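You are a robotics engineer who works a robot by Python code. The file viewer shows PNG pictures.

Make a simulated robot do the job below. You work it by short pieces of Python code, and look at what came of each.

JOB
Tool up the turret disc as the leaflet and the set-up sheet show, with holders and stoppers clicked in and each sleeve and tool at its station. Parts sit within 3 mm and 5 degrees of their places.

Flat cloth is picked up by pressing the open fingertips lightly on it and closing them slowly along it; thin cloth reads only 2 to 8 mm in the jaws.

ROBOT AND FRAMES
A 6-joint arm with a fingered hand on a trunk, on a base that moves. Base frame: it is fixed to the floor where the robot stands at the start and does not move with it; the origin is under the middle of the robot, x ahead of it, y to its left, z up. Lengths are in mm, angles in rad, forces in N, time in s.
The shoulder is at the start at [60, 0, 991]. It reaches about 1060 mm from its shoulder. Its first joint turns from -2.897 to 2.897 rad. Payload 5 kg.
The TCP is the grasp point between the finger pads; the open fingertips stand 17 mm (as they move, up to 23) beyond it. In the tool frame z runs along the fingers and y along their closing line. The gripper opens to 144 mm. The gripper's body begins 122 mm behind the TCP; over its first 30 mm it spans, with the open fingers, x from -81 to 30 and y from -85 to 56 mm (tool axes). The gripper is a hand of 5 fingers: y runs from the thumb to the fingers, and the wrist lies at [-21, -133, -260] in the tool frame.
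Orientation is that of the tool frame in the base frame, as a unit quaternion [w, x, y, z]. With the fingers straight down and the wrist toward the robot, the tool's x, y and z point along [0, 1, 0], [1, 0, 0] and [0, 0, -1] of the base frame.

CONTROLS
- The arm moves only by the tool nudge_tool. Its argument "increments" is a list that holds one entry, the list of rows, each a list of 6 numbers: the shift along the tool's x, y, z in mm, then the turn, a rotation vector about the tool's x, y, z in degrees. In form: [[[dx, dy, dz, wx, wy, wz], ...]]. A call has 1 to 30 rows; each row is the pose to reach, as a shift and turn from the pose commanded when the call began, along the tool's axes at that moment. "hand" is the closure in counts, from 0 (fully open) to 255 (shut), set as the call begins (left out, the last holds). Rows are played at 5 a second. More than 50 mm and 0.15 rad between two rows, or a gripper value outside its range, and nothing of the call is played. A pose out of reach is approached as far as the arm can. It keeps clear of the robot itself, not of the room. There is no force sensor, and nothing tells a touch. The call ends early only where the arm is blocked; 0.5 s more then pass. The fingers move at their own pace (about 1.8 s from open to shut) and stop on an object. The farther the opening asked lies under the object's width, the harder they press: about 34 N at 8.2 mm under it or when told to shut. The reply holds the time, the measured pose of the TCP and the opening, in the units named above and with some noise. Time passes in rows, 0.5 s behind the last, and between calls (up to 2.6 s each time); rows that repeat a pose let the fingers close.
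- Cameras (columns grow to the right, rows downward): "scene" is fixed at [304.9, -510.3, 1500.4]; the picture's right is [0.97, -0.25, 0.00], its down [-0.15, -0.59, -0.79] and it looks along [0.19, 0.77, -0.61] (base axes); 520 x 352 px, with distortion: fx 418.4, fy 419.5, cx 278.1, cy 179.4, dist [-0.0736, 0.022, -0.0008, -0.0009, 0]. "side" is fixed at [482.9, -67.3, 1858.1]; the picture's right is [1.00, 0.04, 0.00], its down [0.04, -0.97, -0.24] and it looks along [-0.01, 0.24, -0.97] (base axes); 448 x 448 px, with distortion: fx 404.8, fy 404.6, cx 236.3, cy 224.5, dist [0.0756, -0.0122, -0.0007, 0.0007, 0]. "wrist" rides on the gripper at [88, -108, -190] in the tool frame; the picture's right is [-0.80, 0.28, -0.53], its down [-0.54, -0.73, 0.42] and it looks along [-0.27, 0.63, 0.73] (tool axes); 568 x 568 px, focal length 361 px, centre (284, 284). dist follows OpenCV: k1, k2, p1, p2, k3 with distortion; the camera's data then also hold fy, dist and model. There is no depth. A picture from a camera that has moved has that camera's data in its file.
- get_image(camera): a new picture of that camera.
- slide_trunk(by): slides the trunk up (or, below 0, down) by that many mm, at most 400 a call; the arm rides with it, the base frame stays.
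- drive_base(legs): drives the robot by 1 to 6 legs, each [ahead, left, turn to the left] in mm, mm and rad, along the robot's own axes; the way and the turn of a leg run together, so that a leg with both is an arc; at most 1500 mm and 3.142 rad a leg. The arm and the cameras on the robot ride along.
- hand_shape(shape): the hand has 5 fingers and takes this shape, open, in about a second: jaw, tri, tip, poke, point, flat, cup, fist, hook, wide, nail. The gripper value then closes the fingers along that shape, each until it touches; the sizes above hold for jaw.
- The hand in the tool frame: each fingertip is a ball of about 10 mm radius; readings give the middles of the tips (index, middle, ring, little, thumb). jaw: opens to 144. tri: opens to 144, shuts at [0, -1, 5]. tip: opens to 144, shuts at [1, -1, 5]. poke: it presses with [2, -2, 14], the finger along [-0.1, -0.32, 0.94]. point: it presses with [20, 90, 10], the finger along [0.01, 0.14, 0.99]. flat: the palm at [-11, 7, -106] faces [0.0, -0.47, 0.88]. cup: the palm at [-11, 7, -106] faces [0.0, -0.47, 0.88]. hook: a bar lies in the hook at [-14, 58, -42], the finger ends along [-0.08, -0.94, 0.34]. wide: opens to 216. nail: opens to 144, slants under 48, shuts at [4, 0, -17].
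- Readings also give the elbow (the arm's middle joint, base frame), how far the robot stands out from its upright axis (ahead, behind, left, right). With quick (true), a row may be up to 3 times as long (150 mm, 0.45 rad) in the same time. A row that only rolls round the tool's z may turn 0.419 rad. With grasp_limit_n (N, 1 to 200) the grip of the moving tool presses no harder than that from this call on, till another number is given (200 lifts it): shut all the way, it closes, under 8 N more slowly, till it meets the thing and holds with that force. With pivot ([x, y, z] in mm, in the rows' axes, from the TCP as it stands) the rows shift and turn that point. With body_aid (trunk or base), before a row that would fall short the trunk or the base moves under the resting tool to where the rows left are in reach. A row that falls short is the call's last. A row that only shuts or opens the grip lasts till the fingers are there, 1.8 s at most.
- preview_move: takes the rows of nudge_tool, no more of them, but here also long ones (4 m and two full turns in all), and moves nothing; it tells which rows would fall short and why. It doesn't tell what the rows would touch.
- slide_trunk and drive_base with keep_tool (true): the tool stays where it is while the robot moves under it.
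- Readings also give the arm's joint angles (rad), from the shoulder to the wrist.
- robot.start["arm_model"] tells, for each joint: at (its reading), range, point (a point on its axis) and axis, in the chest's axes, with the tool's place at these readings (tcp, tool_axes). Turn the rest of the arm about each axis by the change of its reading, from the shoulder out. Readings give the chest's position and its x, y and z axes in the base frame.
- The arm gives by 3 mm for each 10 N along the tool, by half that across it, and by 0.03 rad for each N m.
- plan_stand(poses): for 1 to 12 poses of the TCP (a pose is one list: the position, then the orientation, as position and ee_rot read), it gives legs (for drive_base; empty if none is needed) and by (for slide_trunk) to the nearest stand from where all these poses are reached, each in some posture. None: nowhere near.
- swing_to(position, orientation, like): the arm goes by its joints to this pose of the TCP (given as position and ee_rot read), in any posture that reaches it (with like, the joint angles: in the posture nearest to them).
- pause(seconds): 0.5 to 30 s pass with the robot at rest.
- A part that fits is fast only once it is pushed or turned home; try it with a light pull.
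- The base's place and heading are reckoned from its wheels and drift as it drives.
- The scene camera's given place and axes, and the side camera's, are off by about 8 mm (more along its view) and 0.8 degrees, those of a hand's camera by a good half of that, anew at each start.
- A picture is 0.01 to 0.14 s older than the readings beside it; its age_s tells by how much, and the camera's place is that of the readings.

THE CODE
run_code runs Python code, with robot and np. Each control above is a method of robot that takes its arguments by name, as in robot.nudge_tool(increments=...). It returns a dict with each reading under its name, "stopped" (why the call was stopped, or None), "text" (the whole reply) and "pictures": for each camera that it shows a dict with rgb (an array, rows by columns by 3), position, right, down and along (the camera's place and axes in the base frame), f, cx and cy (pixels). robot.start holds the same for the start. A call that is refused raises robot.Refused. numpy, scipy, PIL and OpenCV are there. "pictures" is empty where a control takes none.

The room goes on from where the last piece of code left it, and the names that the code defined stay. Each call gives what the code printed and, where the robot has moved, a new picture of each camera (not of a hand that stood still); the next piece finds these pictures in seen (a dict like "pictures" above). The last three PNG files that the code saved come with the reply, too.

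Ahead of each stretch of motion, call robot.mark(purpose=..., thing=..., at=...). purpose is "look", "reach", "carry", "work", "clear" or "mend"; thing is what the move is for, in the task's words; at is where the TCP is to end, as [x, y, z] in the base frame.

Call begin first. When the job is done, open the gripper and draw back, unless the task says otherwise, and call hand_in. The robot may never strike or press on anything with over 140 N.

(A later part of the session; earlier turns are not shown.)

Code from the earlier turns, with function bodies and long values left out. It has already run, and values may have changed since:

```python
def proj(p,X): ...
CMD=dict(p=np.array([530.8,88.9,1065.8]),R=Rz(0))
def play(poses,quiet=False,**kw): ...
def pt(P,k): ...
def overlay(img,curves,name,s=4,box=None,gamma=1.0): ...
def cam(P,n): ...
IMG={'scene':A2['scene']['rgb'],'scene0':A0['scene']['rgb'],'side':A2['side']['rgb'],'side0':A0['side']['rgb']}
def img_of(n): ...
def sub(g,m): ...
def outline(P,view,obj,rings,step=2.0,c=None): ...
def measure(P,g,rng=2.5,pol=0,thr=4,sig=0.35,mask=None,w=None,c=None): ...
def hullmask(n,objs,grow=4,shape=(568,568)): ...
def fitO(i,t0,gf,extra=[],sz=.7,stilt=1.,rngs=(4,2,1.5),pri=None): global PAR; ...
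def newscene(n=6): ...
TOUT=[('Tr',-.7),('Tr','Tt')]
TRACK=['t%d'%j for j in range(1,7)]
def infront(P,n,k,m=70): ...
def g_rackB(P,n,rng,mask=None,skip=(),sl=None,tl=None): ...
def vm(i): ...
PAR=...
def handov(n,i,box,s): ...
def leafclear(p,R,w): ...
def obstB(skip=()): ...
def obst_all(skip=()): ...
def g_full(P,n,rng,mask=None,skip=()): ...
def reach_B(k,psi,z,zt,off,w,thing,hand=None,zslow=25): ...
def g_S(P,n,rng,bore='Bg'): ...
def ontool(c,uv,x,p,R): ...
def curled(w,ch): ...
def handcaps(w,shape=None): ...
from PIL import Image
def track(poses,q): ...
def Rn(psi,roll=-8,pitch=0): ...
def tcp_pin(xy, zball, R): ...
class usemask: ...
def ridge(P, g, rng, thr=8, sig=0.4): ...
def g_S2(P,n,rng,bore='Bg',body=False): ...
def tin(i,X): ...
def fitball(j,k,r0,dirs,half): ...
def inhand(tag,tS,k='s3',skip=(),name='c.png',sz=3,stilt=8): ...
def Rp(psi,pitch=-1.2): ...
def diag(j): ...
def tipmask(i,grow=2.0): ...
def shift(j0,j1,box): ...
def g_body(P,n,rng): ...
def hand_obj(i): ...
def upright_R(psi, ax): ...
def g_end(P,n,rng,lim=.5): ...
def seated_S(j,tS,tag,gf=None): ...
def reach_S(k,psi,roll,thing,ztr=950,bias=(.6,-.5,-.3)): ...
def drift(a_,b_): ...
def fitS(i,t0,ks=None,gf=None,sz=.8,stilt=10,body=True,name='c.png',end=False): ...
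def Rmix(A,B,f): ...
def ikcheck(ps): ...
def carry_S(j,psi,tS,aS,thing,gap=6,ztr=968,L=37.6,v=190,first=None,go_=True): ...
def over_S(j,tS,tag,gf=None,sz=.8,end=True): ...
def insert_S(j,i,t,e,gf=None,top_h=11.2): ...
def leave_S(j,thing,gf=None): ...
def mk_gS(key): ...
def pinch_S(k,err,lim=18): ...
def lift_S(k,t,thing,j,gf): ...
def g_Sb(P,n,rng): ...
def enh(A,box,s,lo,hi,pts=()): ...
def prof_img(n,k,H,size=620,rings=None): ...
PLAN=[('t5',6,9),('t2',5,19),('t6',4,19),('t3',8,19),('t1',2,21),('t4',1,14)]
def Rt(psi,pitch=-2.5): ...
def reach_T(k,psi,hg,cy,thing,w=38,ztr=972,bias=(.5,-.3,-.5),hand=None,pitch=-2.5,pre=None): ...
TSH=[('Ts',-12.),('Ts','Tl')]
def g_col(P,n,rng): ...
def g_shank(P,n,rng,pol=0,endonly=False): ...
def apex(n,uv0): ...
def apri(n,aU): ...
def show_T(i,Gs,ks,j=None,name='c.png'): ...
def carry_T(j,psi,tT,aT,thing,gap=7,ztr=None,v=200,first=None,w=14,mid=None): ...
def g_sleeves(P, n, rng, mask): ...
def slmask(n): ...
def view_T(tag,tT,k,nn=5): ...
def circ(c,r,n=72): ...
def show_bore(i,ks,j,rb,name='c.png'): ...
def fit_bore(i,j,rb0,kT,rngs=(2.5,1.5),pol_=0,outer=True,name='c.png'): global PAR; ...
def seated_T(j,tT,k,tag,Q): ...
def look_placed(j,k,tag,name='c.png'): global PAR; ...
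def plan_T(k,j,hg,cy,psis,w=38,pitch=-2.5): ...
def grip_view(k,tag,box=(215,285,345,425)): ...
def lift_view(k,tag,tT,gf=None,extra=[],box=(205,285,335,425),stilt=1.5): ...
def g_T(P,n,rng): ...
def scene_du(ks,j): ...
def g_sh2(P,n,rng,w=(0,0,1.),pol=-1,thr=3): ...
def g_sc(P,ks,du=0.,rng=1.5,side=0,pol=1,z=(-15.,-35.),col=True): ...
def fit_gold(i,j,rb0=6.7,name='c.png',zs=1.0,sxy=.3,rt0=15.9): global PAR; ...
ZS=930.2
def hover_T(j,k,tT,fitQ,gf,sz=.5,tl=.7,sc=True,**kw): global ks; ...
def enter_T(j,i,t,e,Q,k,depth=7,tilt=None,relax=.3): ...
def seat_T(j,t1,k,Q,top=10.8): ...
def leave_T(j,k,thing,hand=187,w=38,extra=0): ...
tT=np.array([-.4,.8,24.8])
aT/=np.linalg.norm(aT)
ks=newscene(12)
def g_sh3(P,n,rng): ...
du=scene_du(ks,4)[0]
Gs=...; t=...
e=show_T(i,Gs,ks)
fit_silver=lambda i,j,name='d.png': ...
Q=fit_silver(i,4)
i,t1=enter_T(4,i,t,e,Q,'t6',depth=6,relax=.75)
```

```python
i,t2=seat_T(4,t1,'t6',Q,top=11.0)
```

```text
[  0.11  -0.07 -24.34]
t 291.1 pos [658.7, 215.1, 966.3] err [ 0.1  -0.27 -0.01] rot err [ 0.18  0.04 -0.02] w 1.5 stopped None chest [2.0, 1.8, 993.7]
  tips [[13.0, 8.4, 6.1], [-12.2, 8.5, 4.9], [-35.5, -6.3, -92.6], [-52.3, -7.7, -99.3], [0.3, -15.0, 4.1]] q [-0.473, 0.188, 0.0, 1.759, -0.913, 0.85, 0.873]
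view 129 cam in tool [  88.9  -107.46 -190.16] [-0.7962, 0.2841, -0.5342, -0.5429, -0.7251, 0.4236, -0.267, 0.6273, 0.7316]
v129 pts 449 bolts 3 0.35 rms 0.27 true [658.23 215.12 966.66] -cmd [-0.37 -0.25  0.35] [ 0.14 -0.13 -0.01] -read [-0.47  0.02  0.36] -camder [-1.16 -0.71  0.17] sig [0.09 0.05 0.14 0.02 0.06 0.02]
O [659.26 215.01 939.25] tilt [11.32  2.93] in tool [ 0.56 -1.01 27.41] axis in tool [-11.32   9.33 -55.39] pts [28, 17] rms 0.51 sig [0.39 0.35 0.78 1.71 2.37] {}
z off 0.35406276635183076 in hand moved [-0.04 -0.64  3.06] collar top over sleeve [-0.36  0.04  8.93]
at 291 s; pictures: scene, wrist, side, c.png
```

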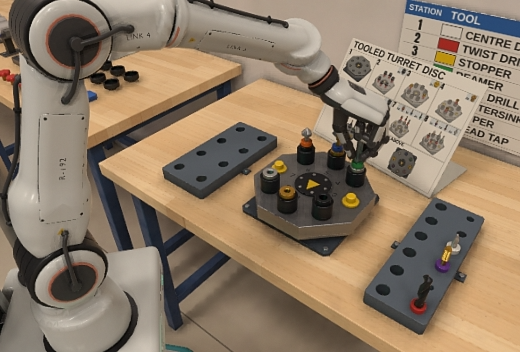

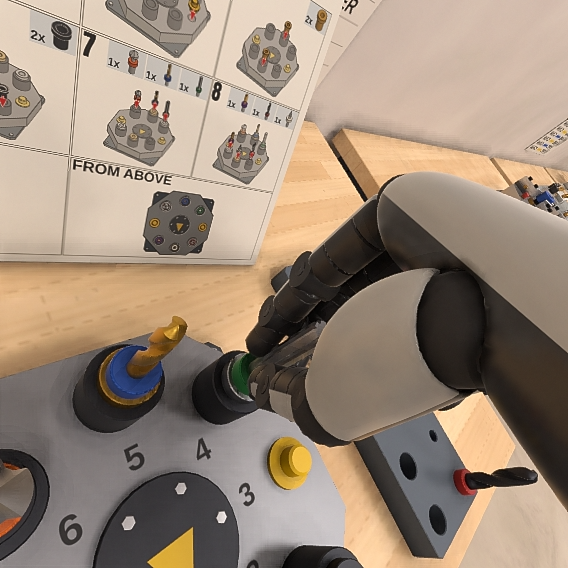

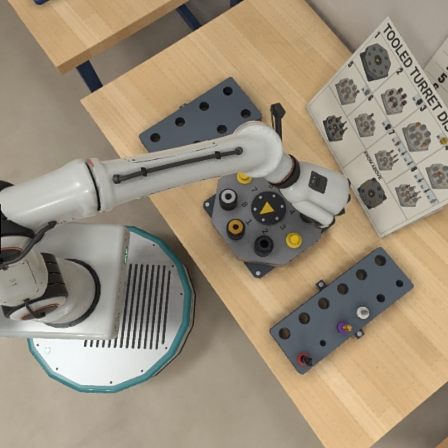

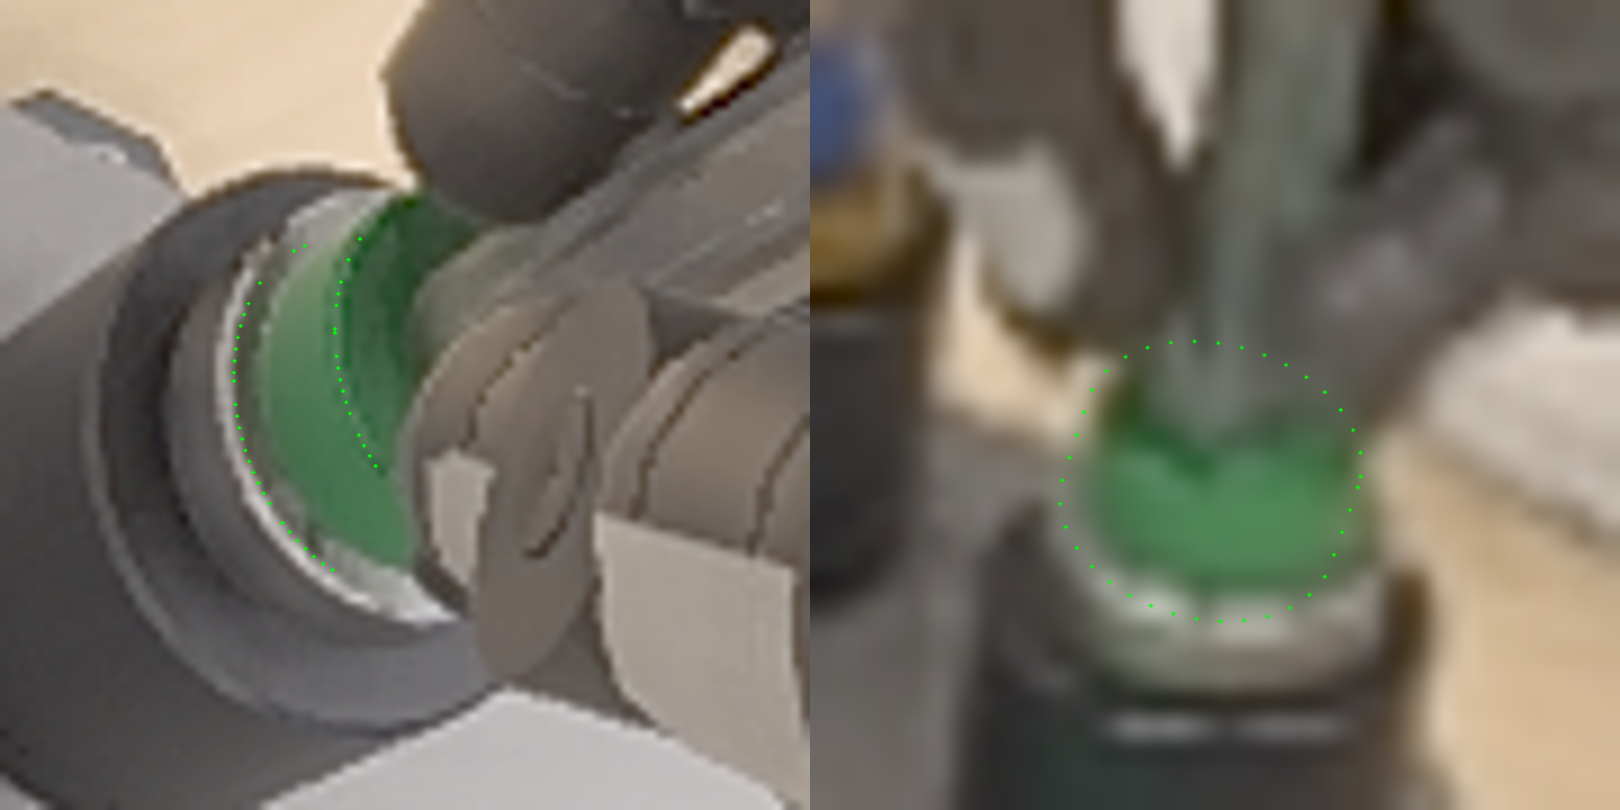

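```python
r=leave_T(4,'t6','reamer (green collar)')
i=look_placed(4,'t6','t6 placed')
plan_T('t3',8,19,2.6,(-40,-30,-25,-20,-15,-10,-5,0,10))
```

```text
clear (19.9, 'sl4') own (11.5, 'b')
t 293.6 pos [658.7, 213.5, 1039.7] err [ 0.1  -1.87 -1.3 ] rot err [ 0.27  0.11 -0.02] w 39.3 stopped None chest [1.9, 1.8, 993.6]
  tips [[12.1, 30.8, 5.9], [-11.3, 30.3, 6.1], [-34.5, -9.3, -78.5], [-52.6, -10.7, -87.7], [0.2, -31.1, 3.6]] q [-0.471, 0.148, 0.0, 1.628, -0.859, 1.014, 0.679]
view 130 cam in tool [  89.04 -107.21 -190.04] [-0.7959, 0.2845, -0.5345, -0.543, -0.726, 0.4221, -0.268, 0.6261, 0.7322]
v130 pts 410 bolts 3 0.40 rms 0.24 true [ 658.    214.36 1039.78] -cmd [-0.6  -1.01 -1.22] [ 0.17 -0.11 -0.05] -read [-0.7   0.86  0.08] -camder [-1.32  0.19  0.08] sig [0.2  0.09 0.18 0.03 0.08 0.02]
O [659.84 215.18 941.19] tilt [-0.17 -0.1 ] in tool [ 2.78 -5.66 98.41] axis in tool [ -0.79   4.09 -57.15] pts [14, 21] rms 0.40 sig [0.34 0.33 0.99 0.52 0.5 ] {}
collar top over holder [ 0.26  0.26 21.05]
-40 pick (30.2, 't4') place (28.8, 'st8') leaf 319 ik (58.8, [-0.04, 0.41, 0.0, 1.65, -0.96, 0.79, 1.03]) (89.7, [-0.86, -0.09, 0.0, 1.89, -1.2, 1.65, 1.22])
-30 pick (26.0, 't4') place (28.8, 'st8') leaf 314 ik (49.3, [-0.0, 0.38, 0.0, 1.69, -0.82, 0.64, 0.84]) (92.2, [-0.85, -0.16, 0.0, 1.96, -1.15, 1.5, 1.13])
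-25 pick (24.0, 't4') place (28.8, 'st8') leaf 312 ik (44.8, [0.02, 0.37, 0.0, 1.71, -0.72, 0.57, 0.71]) (89.5, [-0.83, -0.15, 0.0, 2.13, -1.11, 1.26, 1.27])
-20 pick (22.3, 't4') place (28.8, 'st8') leaf 310 ik (41.0, [0.05, 0.36, 0.0, 1.72, -0.6, 0.51, 0.54]) (84.0, [-0.82, -0.18, 0.0, 2.16, -1.09, 1.18, 1.22])
-15 pick (18.7, 't4b') place (28.8, 'st8') leaf 308 ik (38.2, [0.07, 0.36, 0.0, 1.72, -0.44, 0.46, 0.33]) (78.1, [-0.8, -0.21, 0.0, 2.19, -1.05, 1.1, 1.15])
-10 pick (14.9, 't4b') place (28.8, 'st8') leaf 307 ik (36.7, [0.09, 0.36, 0.0, 1.72, -0.25, 0.44, 0.08]) (72.0, [-0.77, -0.24, 0.0, 2.21, -1.01, 1.02, 1.08])
-5 pick (11.1, 't4b') place (28.8, 'st8') leaf 306 ik (36.6, [0.12, 0.36, 0.0, 1.72, -0.06, 0.43, -0.18]) (65.9, [-0.74, -0.26, 0.0, 2.24, -0.96, 0.94, 1.0])
0 pick (7.2, 't4b') place (28.8, 'st8') leaf 305 ik (37.9, [0.14, 0.37, 0.0, 1.71, 0.12, 0.45, -0.44]) (59.9, [-0.71, -0.29, 0.0, 2.26, -0.89, 0.86, 0.89])
10 pick (0.3, 't4b') place (28.8, 'st8') leaf 304 ik (44.3, [0.18, 0.4, 0.0, 1.67, 0.37, 0.55, -0.89]) (48.7, [-0.64, -0.32, 0.0, 2.28, -0.71, 0.71, 0.63])
at 294 s; pictures: scene, wrist, side, c.png
```

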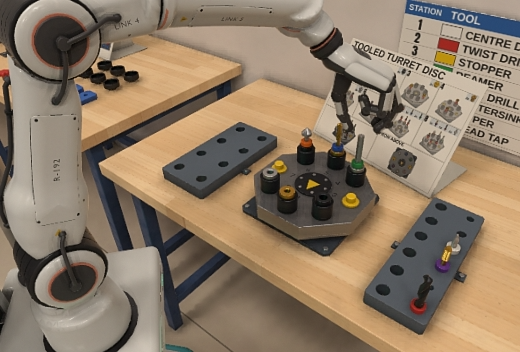

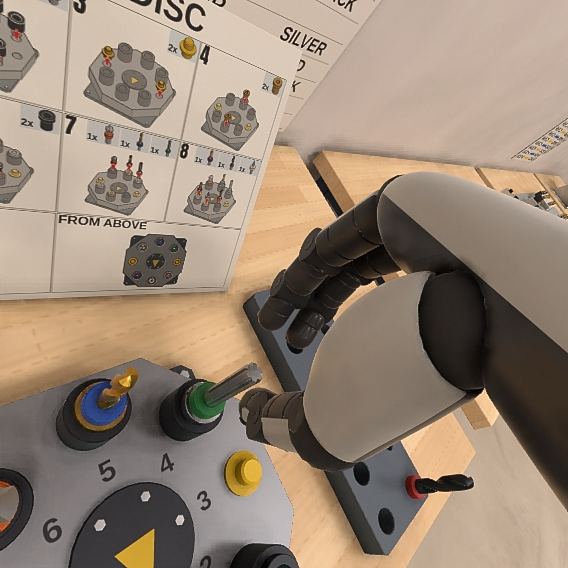

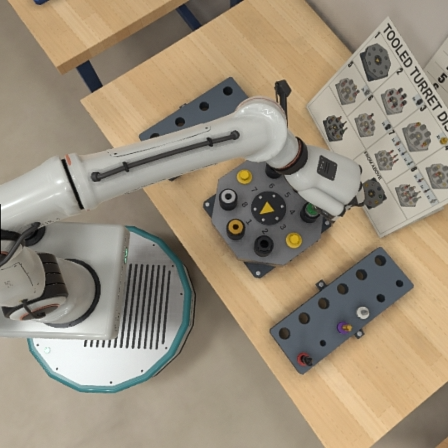

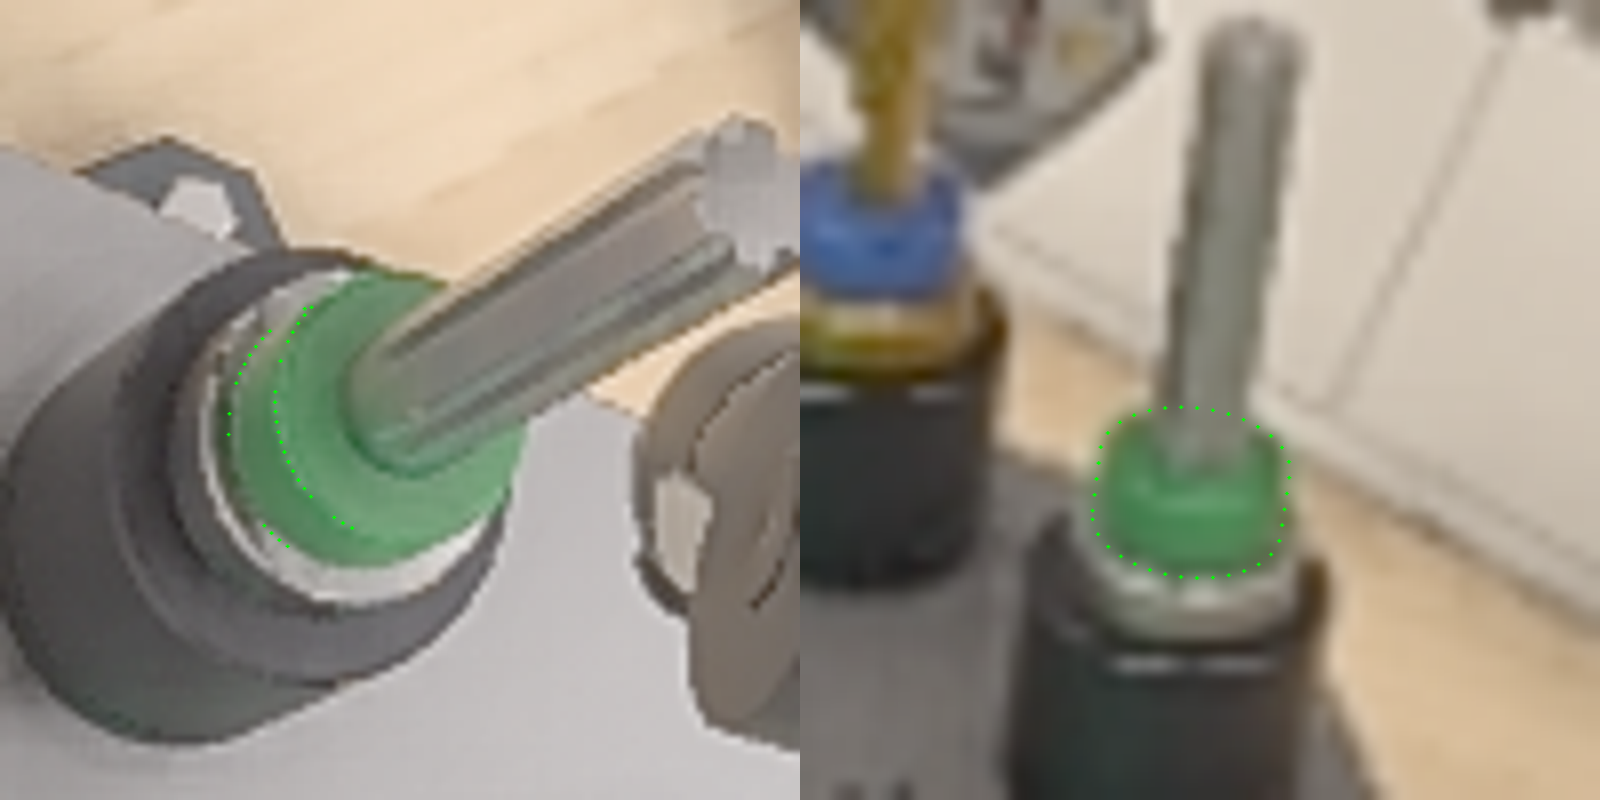

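```python
def ruler(vi,k,sc=10,h=50,r=8):
    n='v%d'%vi; c=cam(PAR,n); X=pt(PAR,k); u=proj(c,X+[0,0,h/2-5])[0].astype(int)
    L=[(proj(c,circ(X+[0,0,z],r,48)),col) for z,col in ((10,(0,255,0)),(20,(0,255,255)),(30,(255,0,0)),(40,(255,255,255))) if z<h]
    return overlay(img_of(n),L,None,sc,(u[0]-38,u[1]-38,u[0]+38,u[1]+38),.7)
Image.fromarray(np.hstack([ruler(117,'t3',10,50,7.5),ruler(117,'t4',10,35,5.5)])).save('c.png')
k0=[k for k in IMG if k.startswith('scene')][-1]; cs=cam(PAR,k0); ims=[]
for k in ('t1','t3','t4'):
    X=pt(PAR,k); u=proj(cs,X+[0,0,30])[0].astype(int); ims.append(overlay(img_of(k0),[(proj(cs,np.array([X+[0,0,z] for z in range(0,80,10)])),(0,255,0))],None,16,(u[0]-16,u[1]-24,u[0]+16,u[1]+24),.6))
Image.fromarray(np.hstack(ims)).save('d.png'); print(PLAN)
```

```text
[('t5', 6, 9), ('t2', 5, 19), ('t6', 4, 19), ('t3', 8, 19), ('t1', 2, 21), ('t4', 1, 14)]
at 294 s; pictures: c.png, d.png
```

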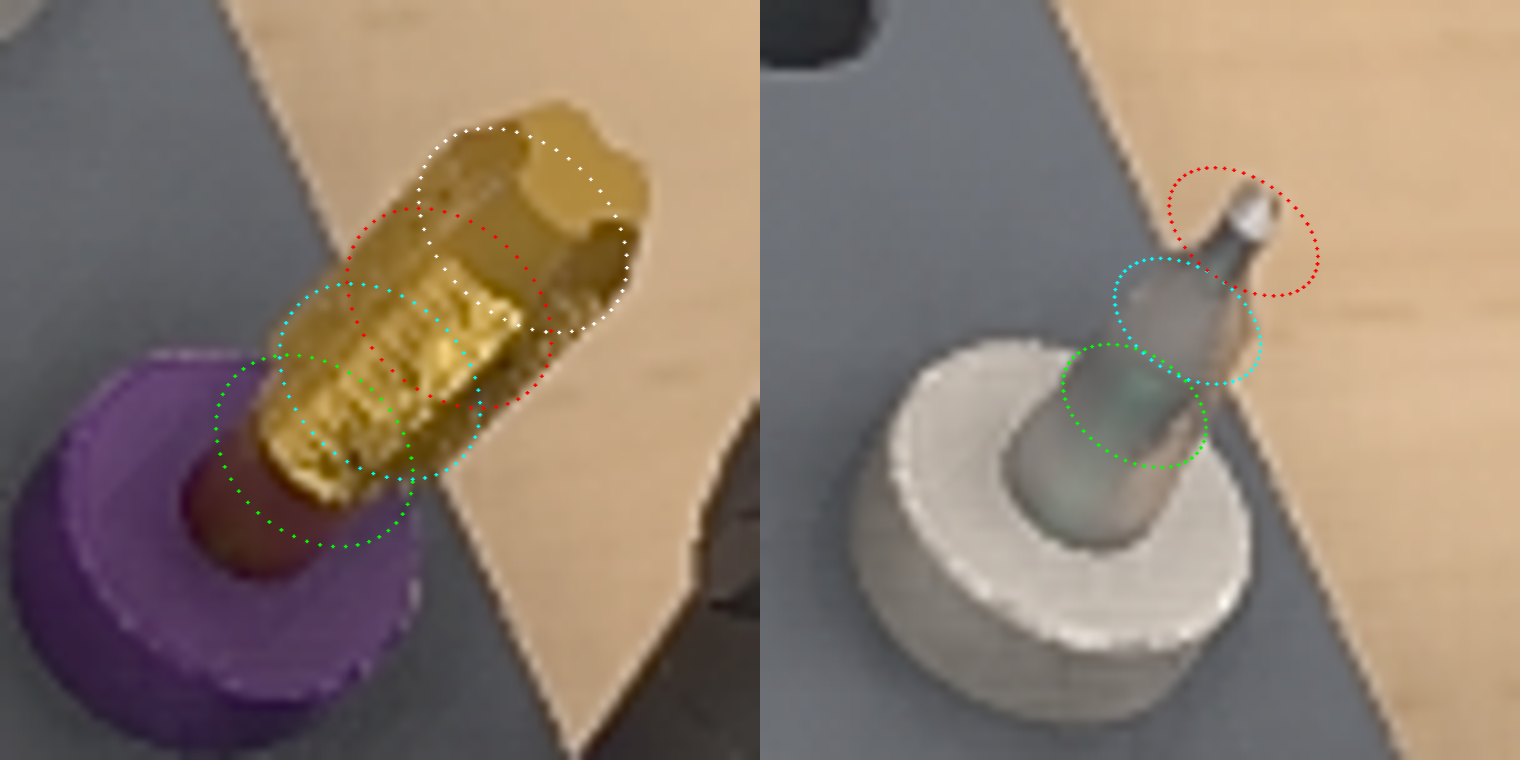

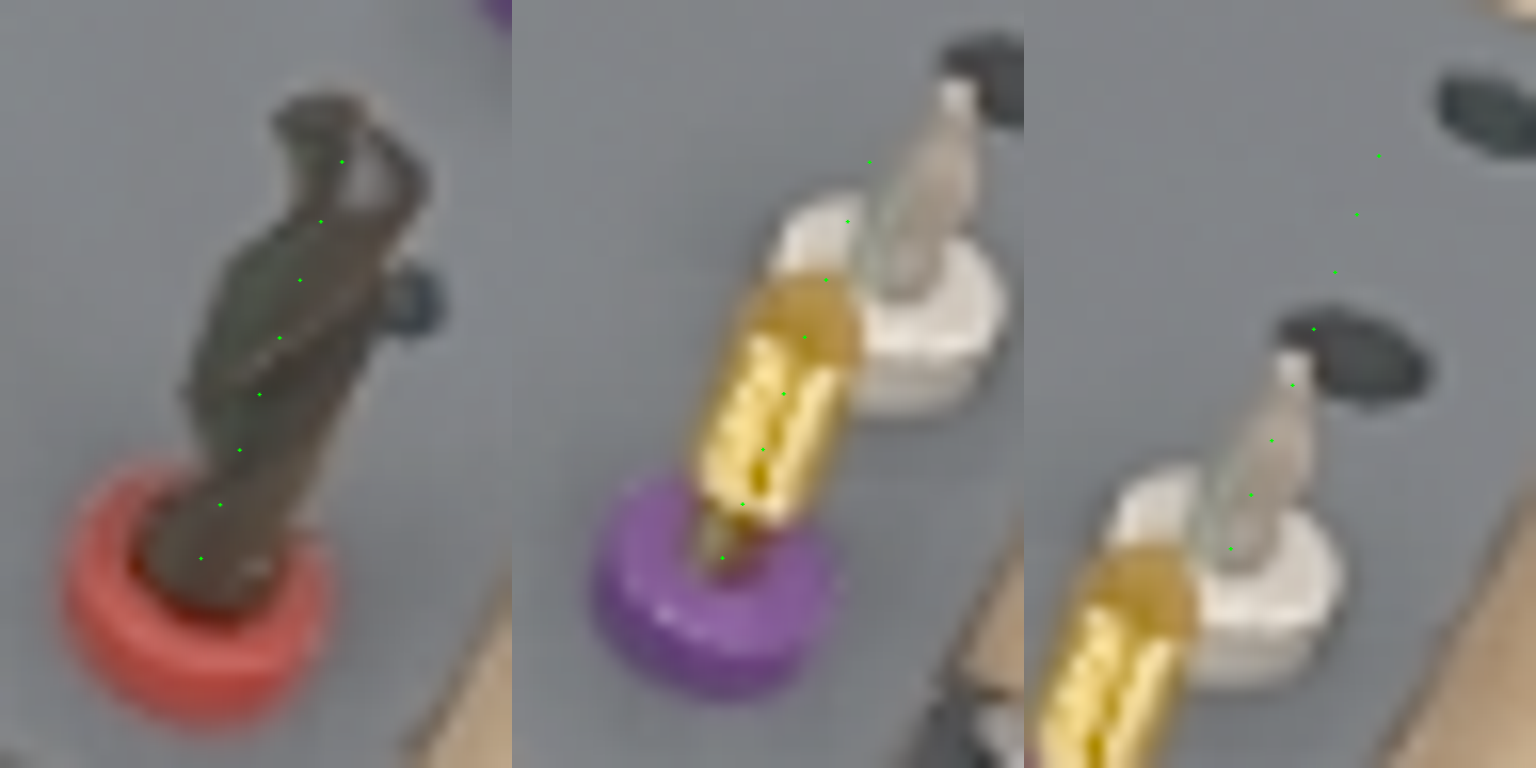

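```python
a=CMD['p']; R0=CMD['R']
i,err=reach_T('t3',-20,26,1.2,'tap (purple collar)',w=40,ztr=975,bias=(.3,-1.2,-1.),pre=[(a+[12,-40,-4],Rmix(R0,Rt(-20),.15))])
```

```text
rows 12 clear (15.0, 'bit4') own (12.4, 't3b') leaf 199.4 ((42.6, [0.04, 0.36, 0.0, 1.71, -0.58, 0.53, 0.51]), 0.08)
t 297.1 pos [741.7, -54.2, 896.8] err [-0.41 -1.04 -0.31] rot err [-0.23 -0.09 -0.11] w 39.3 stopped None chest [0.4, 0.1, 991.7]
  tips [[12.1, 30.8, 5.9], [-11.3, 30.3, 6.1], [-34.5, -9.3, -78.5], [-52.6, -10.7, -87.7], [0.2, -31.1, 3.6]] q [0.047, 0.353, 0.0, 1.712, -0.585, 0.52, 0.517]
view 131 cam in tool [  88.61 -106.8  -190.26] [-0.796, 0.2875, -0.5327, -0.5445, -0.7245, 0.4226, -0.2645, 0.6265, 0.7332]
v131 pts 160 bolts 0 0.00 rms 0.37 true [742.57 -54.33 896.98] -cmd [ 0.46 -1.17 -0.13] [ 0.05 -0.18 -0.05] -read [ 0.87 -0.13  0.18] -camder [-0.48 -0.79  0.18] sig [0.11 0.13 0.11 0.1  0.09 0.04]
to go [-0.18 -0.04 -0.87] t3 in tool [-0.15 -0.19 31.63]
at 297 s; pictures: scene, wrist, side, c.png
```

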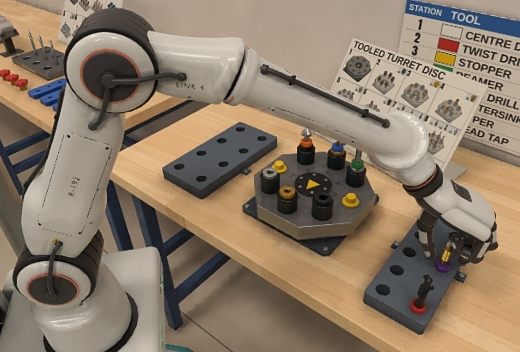

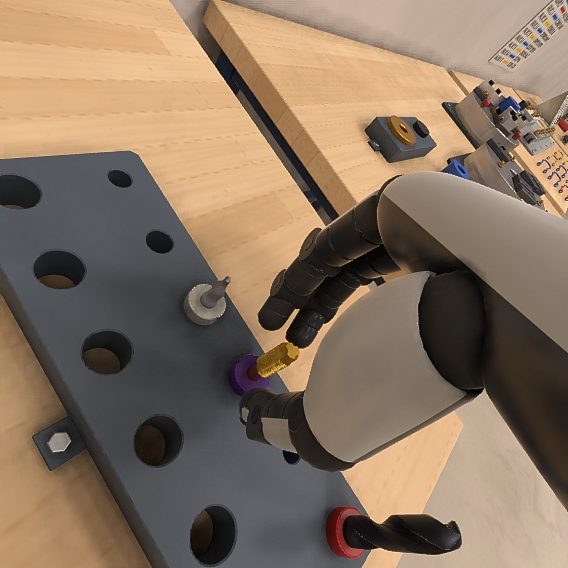

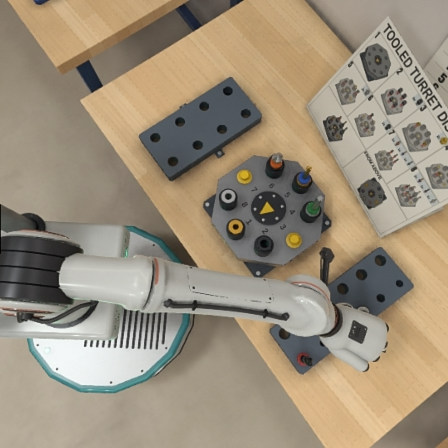

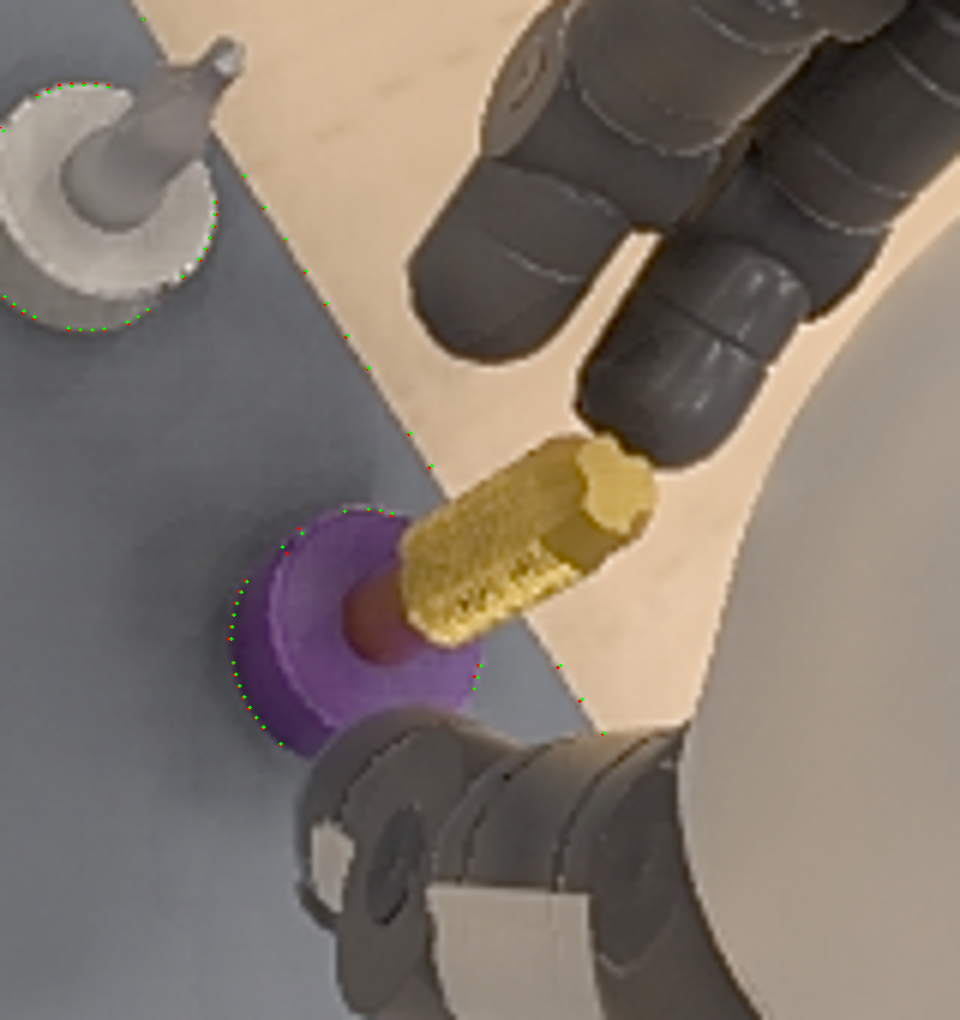

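```python
p=CMD['p'].copy(); R=CMD['R']
r=play([(p,R)]*6,hand=255,grasp_limit_n=11)
i,tT=grip_view('t3','t3 gripped')
```

```text
t 300.0 pos [741.6, -53.7, 896.8] err [-0.51 -0.54 -0.31] rot err [-0.07 -0.12 -0.11] w 1.5 stopped None chest [0.4, 0.1, 991.7]
  tips [[12.1, 9.1, 5.9], [-11.9, 9.5, 6.1], [-35.7, -7.5, -91.8], [-52.8, -7.8, -99.4], [0.6, -13.6, 4.5]] q [0.045, 0.353, 0.0, 1.712, -0.586, 0.52, 0.518]
view 132 cam in tool [  89.04 -106.86 -189.96] [-0.7947, 0.2872, -0.5348, -0.5455, -0.7244, 0.4216, -0.2663, 0.6268, 0.7323]
v132 pts 133 bolts 0 0.00 rms 0.35 true [742.45 -53.97 896.8 ] -cmd [ 0.34 -0.81 -0.31] [ 0.12 -0.17 -0.03] -read [ 0.85 -0.27  0.  ] -camder [-0.5  -0.89  0.05] sig [0.12 0.14 0.11 0.1  0.1  0.05]
O [744.4  -54.51 865.24] tilt [-1.16 -0.04] in tool [ 0.07  0.57 31.62] axis in tool [  1.25   2.19 -57.24] pts [30, 21] rms 0.44 sig [0.31 0.35 0.71 1.11 0.66] {}
rack place in tool [-0.47  0.06 31.47]
at 300 s; pictures: scene, wrist, side, c.png
```

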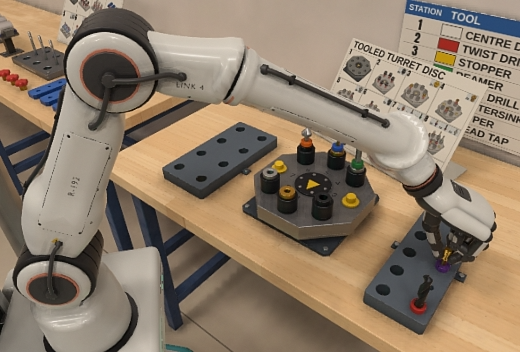

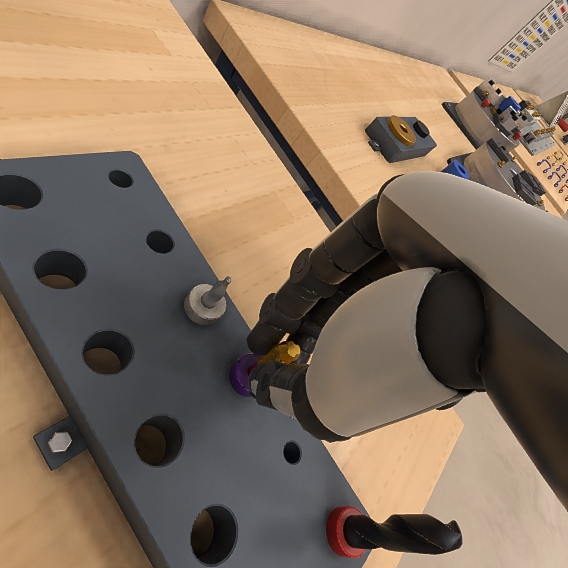

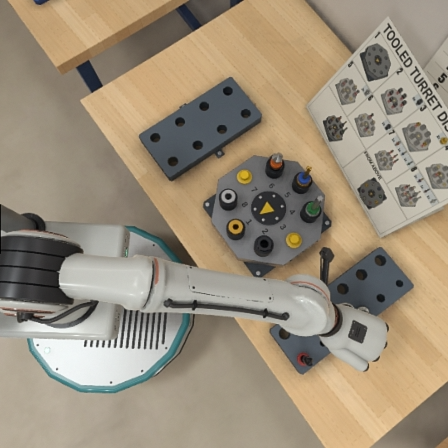

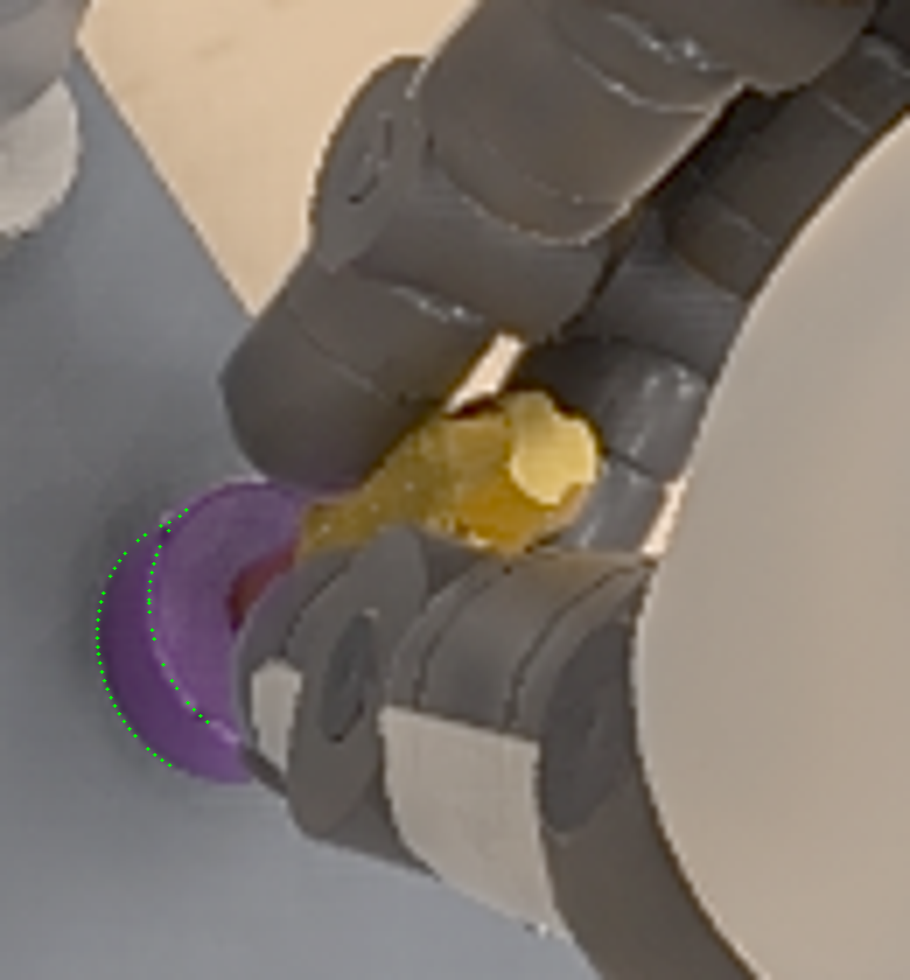

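```python
TRACK.remove('t3'); PAR['Ts']=7.1; PAR['Tl']=-41.5
tT=np.array([.2,.0,31.5]); aT=np.array([-.3,4.,-57.2]); aT/=np.linalg.norm(aT)
r=carry_T(8,-20,tT,aT,'tap (purple collar)',gap=6.5,v=180,w=2,ztr=1019,first=lambda a,R0,R:[(a+[0,0,36],R0,70),(np.r_[a[:2],1019],R0,140)])
i=view_T('t3 over K8',tT,'t3'); ks=newscene(12)
Gs,t=fitO(i,tT,lambda P,n,rng:g_col(P,n,rng)+g_shank(P,n,rng),[],sz=.5,stilt=2,rngs=(4,2,1.5)); e=show_T(i,Gs,ks); print(e-np.r_[pt(PAR,'K8')[:2],ZS])
```

```text
rows 18 load (5.8, 'sl8') hand (21.3, 't4b') leaf 243.7 ik ((44.0, [0.04, 0.35, 0.0, 1.7, -0.58, 0.54, 0.49]), 0.1)
t 304.8 pos [454.9, 238.1, 1008.7] err [ 0.27 -0.55 -1.42] rot err [ 0.08 -0.1  -0.04] w 3.5 stopped None chest [-0.5, 0.9, 993.7]
  tips [[13.1, 9.2, 4.8], [-13.2, 9.0, 4.6], [-36.0, -6.1, -93.1], [-53.5, -8.0, -99.3], [-0.1, -12.4, 2.6]] q [-0.833, -0.218, 0.0, 2.096, -1.114, 1.285, 1.127]
view 133 cam in tool [  89.3  -107.45 -189.79] [-0.7957, 0.286, -0.5339, -0.5437, -0.7257, 0.4216, -0.2669, 0.6257, 0.733]
v133 pts 363 bolts 5 0.21 rms 0.35 true [ 454.07  238.97 1009.28] -cmd [-0.56  0.31 -0.84] [ 0.17  0.1  -0.09] -read [-0.83  0.87  0.58] -camder [-1.44 -0.25  0.99] sig [0.12 0.18 0.24 0.06 0.05 0.04]
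O [456.64 237.33 977.97] tilt [0.31 1.94] in tool [-0.56  0.86 31.44] axis in tool [  0.2    5.77 -57.01] pts [31, 22, 27] rms 0.29 sig [0.27 0.27 0.51 0.31 0.38] {}
end [455.23 237.55 936.49]
[-1.78 -0.18  6.29]
at 305 s; pictures: scene, wrist, side, c.png
```

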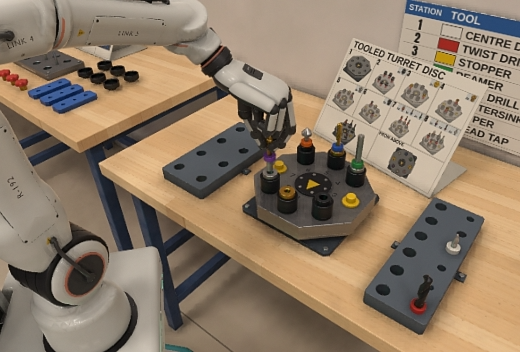

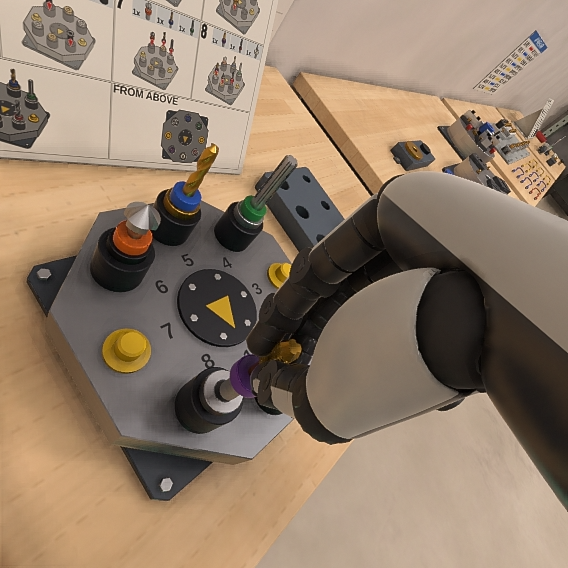

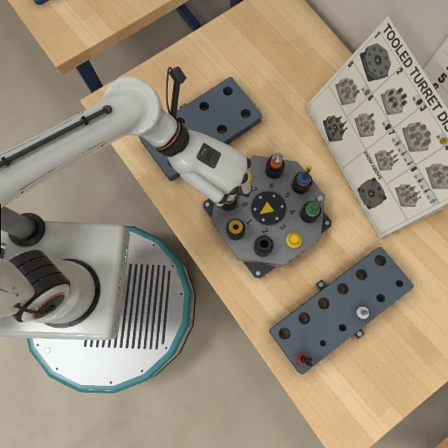

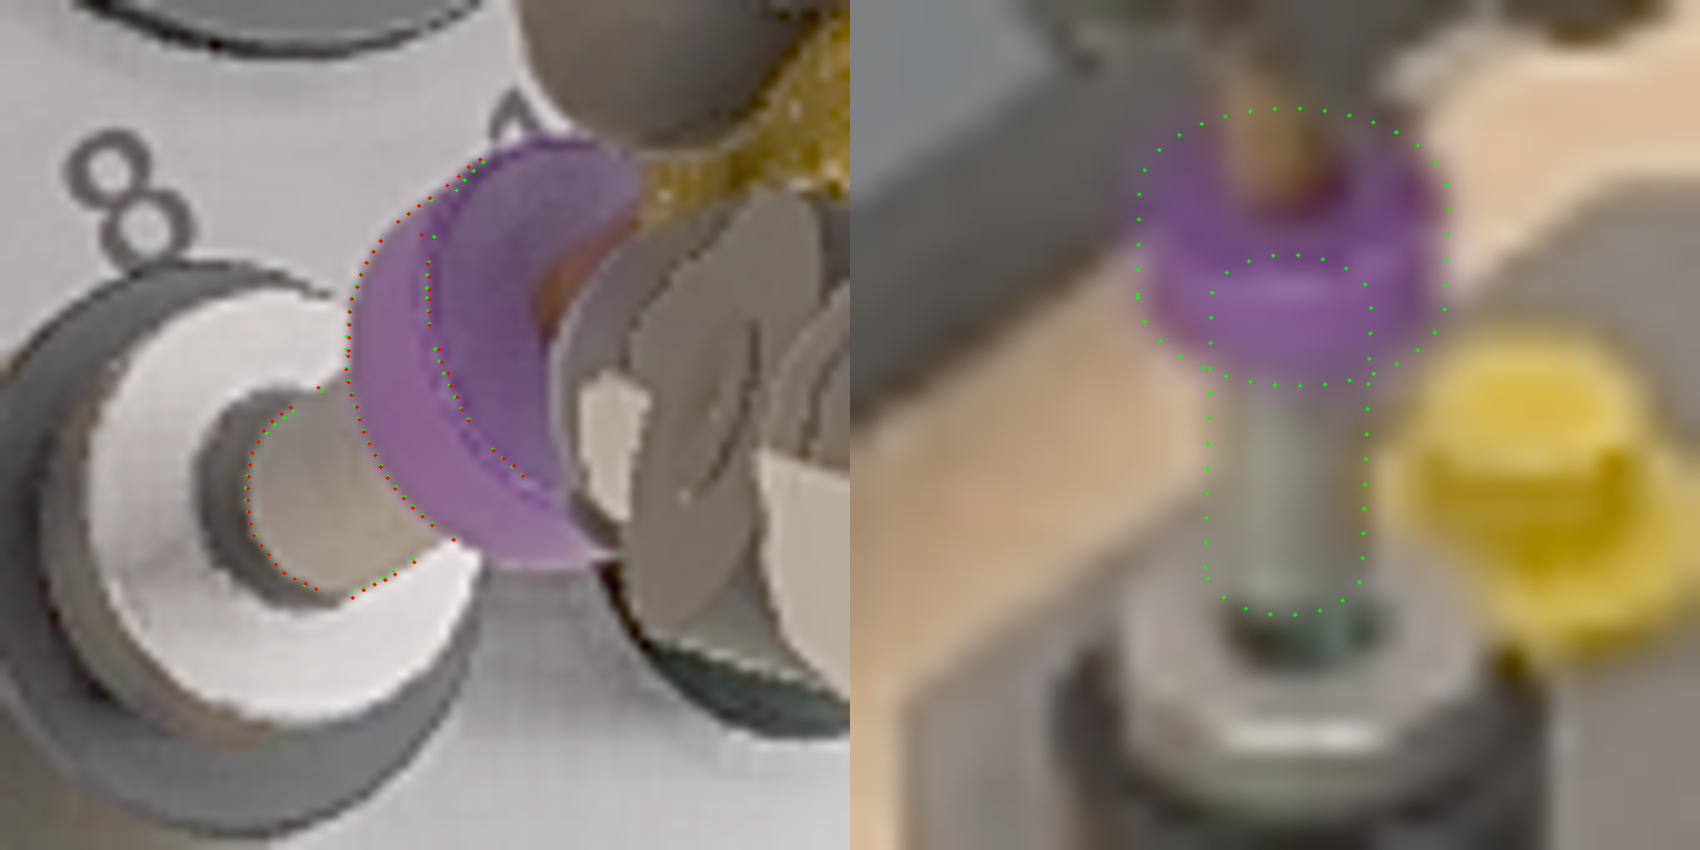

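```python
Q=fit_silver(i,8); print(e-Q); assert np.abs(Q-np.r_[pt(PAR,'K8')[:2],ZS]).max()<.9
i,t1=enter_T(8,i,t,e+[.15,0,0],Q,'t3',depth=6,relax=.6,tilt=(-.3,-1.7))
```

```text
Q-K [-0.03  0.09 -0.52] rb 8.36 rt 16.74 pts [26, 76] sig [0.17 0.23 0.52 0.12 0.07]
[-1.75 -0.27  6.81]
shift [-0.89  0.84 -4.89]
t 305.9 pos [452.6, 239.1, 996.9] err [-1.14 -0.39 -0.33] rot err [-0.18  0.22 -0.14] w 3.5 stopped None chest [-0.5, 1.0, 993.7]
  tips [[13.1, 9.2, 4.8], [-13.2, 9.0, 4.6], [-36.0, -6.1, -93.1], [-53.5, -8.0, -99.3], [-0.1, -12.4, 2.6]] q [-0.853, -0.215, 0.0, 2.135, -1.154, 1.262, 1.201]
view 134 cam in tool [  88.8  -106.73 -189.42] [-0.7975, 0.2833, -0.5326, -0.541, -0.7265, 0.4237, -0.2669, 0.626, 0.7327]
v134 pts 394 bolts 5 0.15 rms 0.37 true [453.19 239.48 996.06] -cmd [-0.55 -0.02 -1.17] [-0.06  0.18 -0.15] -read [ 0.59  0.38 -0.84] -camder [-0.63 -0.11 -0.09] sig [0.1  0.16 0.21 0.06 0.05 0.04]
O [456.79 237.55 964.87] tilt [ 0.01 -0.03] in tool [-0.51  1.01 31.44] axis in tool [ -0.13   5.52 -57.03] pts [32] rms 0.22 sig [0.33 0.36 0.69 0.5  0.5 ] {}
z offsets -0.8429446240746756 -1.1715481407521793 in hand moved [ 0.05  0.14 -0.01]
at 306 s; pictures: scene, wrist, side, d.png, c.png
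```

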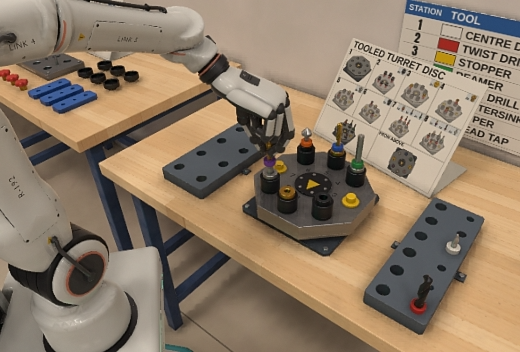

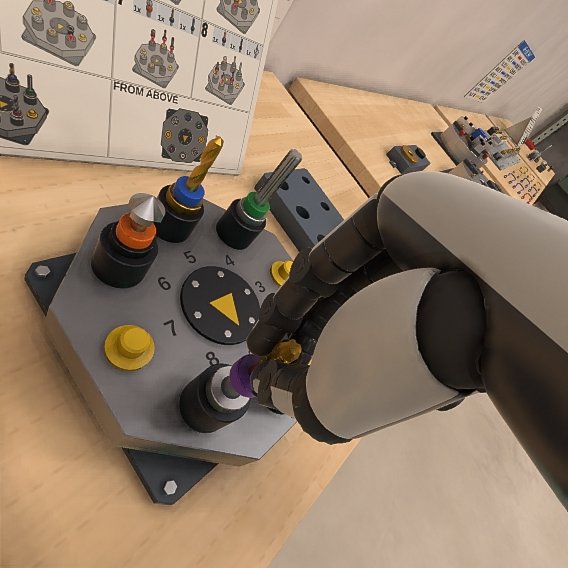

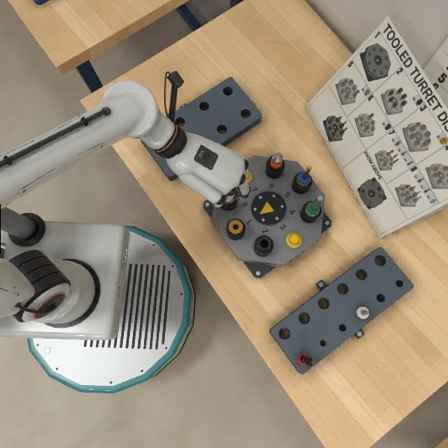

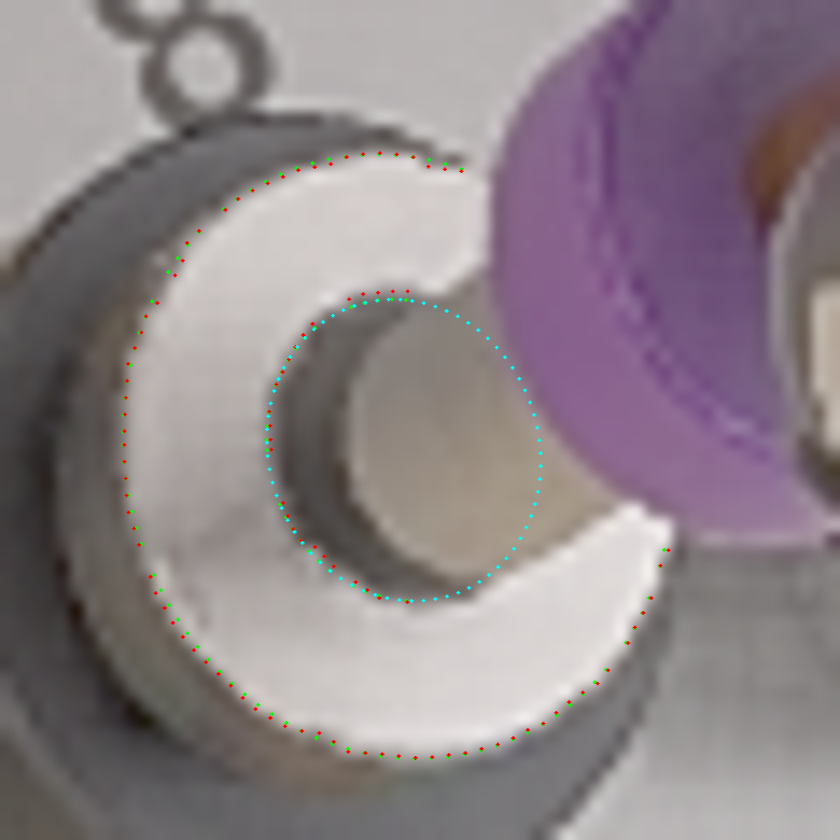

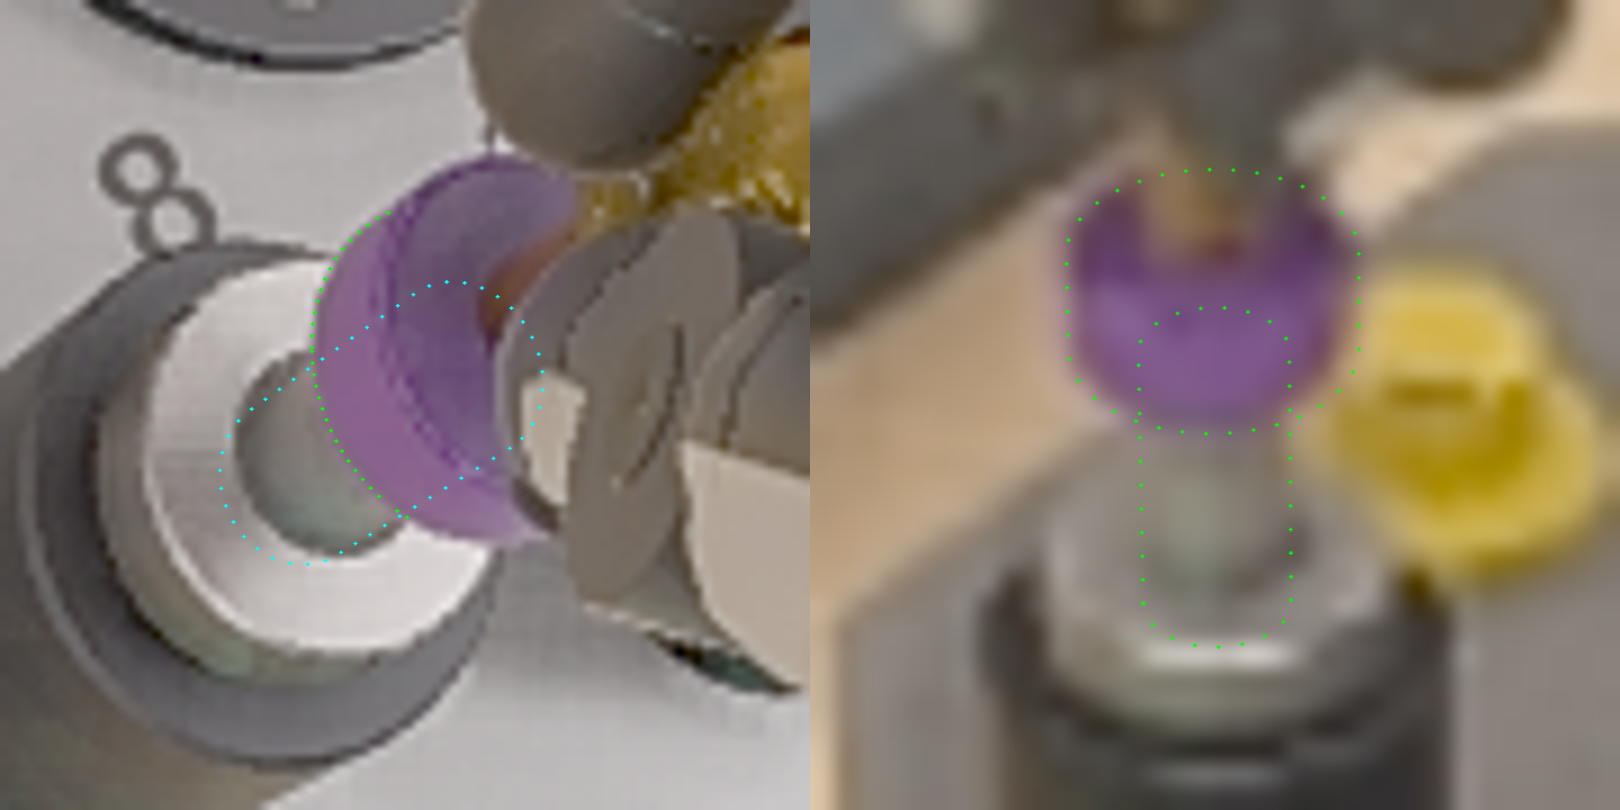

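```python
i,t2=seat_T(8,t1,'t3',Q,top=11.1)
```

```text
[  0.13   0.19 -23.77]
t 307.2 pos [454.6, 237.8, 974.1] err [ 0.72 -1.89  0.64] rot err [-0.18  0.22 -0.14] w 3.2 stopped None chest [-0.5, 0.9, 993.8]
  tips [[13.1, 9.2, 4.8], [-13.2, 9.0, 4.6], [-36.0, -6.1, -93.1], [-53.5, -8.0, -99.3], [-0.1, -12.4, 2.6]] q [-0.853, -0.194, 0.0, 2.175, -1.161, 1.21, 1.267]
view 135 cam in tool [  89.67 -109.3  -189.47] [-0.7967, 0.284, -0.5335, -0.5422, -0.7257, 0.4235, -0.2669, 0.6266, 0.7322]
v135 pts 363 bolts 5 0.14 rms 0.37 true [453.94 239.42 972.55] -cmd [ 0.06 -0.27 -0.91] [-0.02  0.12 -0.07] -read [-0.66  1.62 -1.55] -camder [ 0.08 -0.46 -0.75] sig [0.09 0.13 0.19 0.05 0.05 0.03]
O [457.14 237.94 941.66] tilt [ 0.94 -0.05] in tool [-0.26  0.49 31.09] axis in tool [ -0.96   5.86 -56.99] pts [25, 18] rms 0.50 sig [0.3  0.32 0.64 1.07 0.89] {}
z off -0.9143212418399571 in hand moved [ 0.25 -0.52 -0.35] collar top over sleeve [ 0.15  0.11 11.98]
at 307 s; pictures: scene, wrist, side, c.png
```

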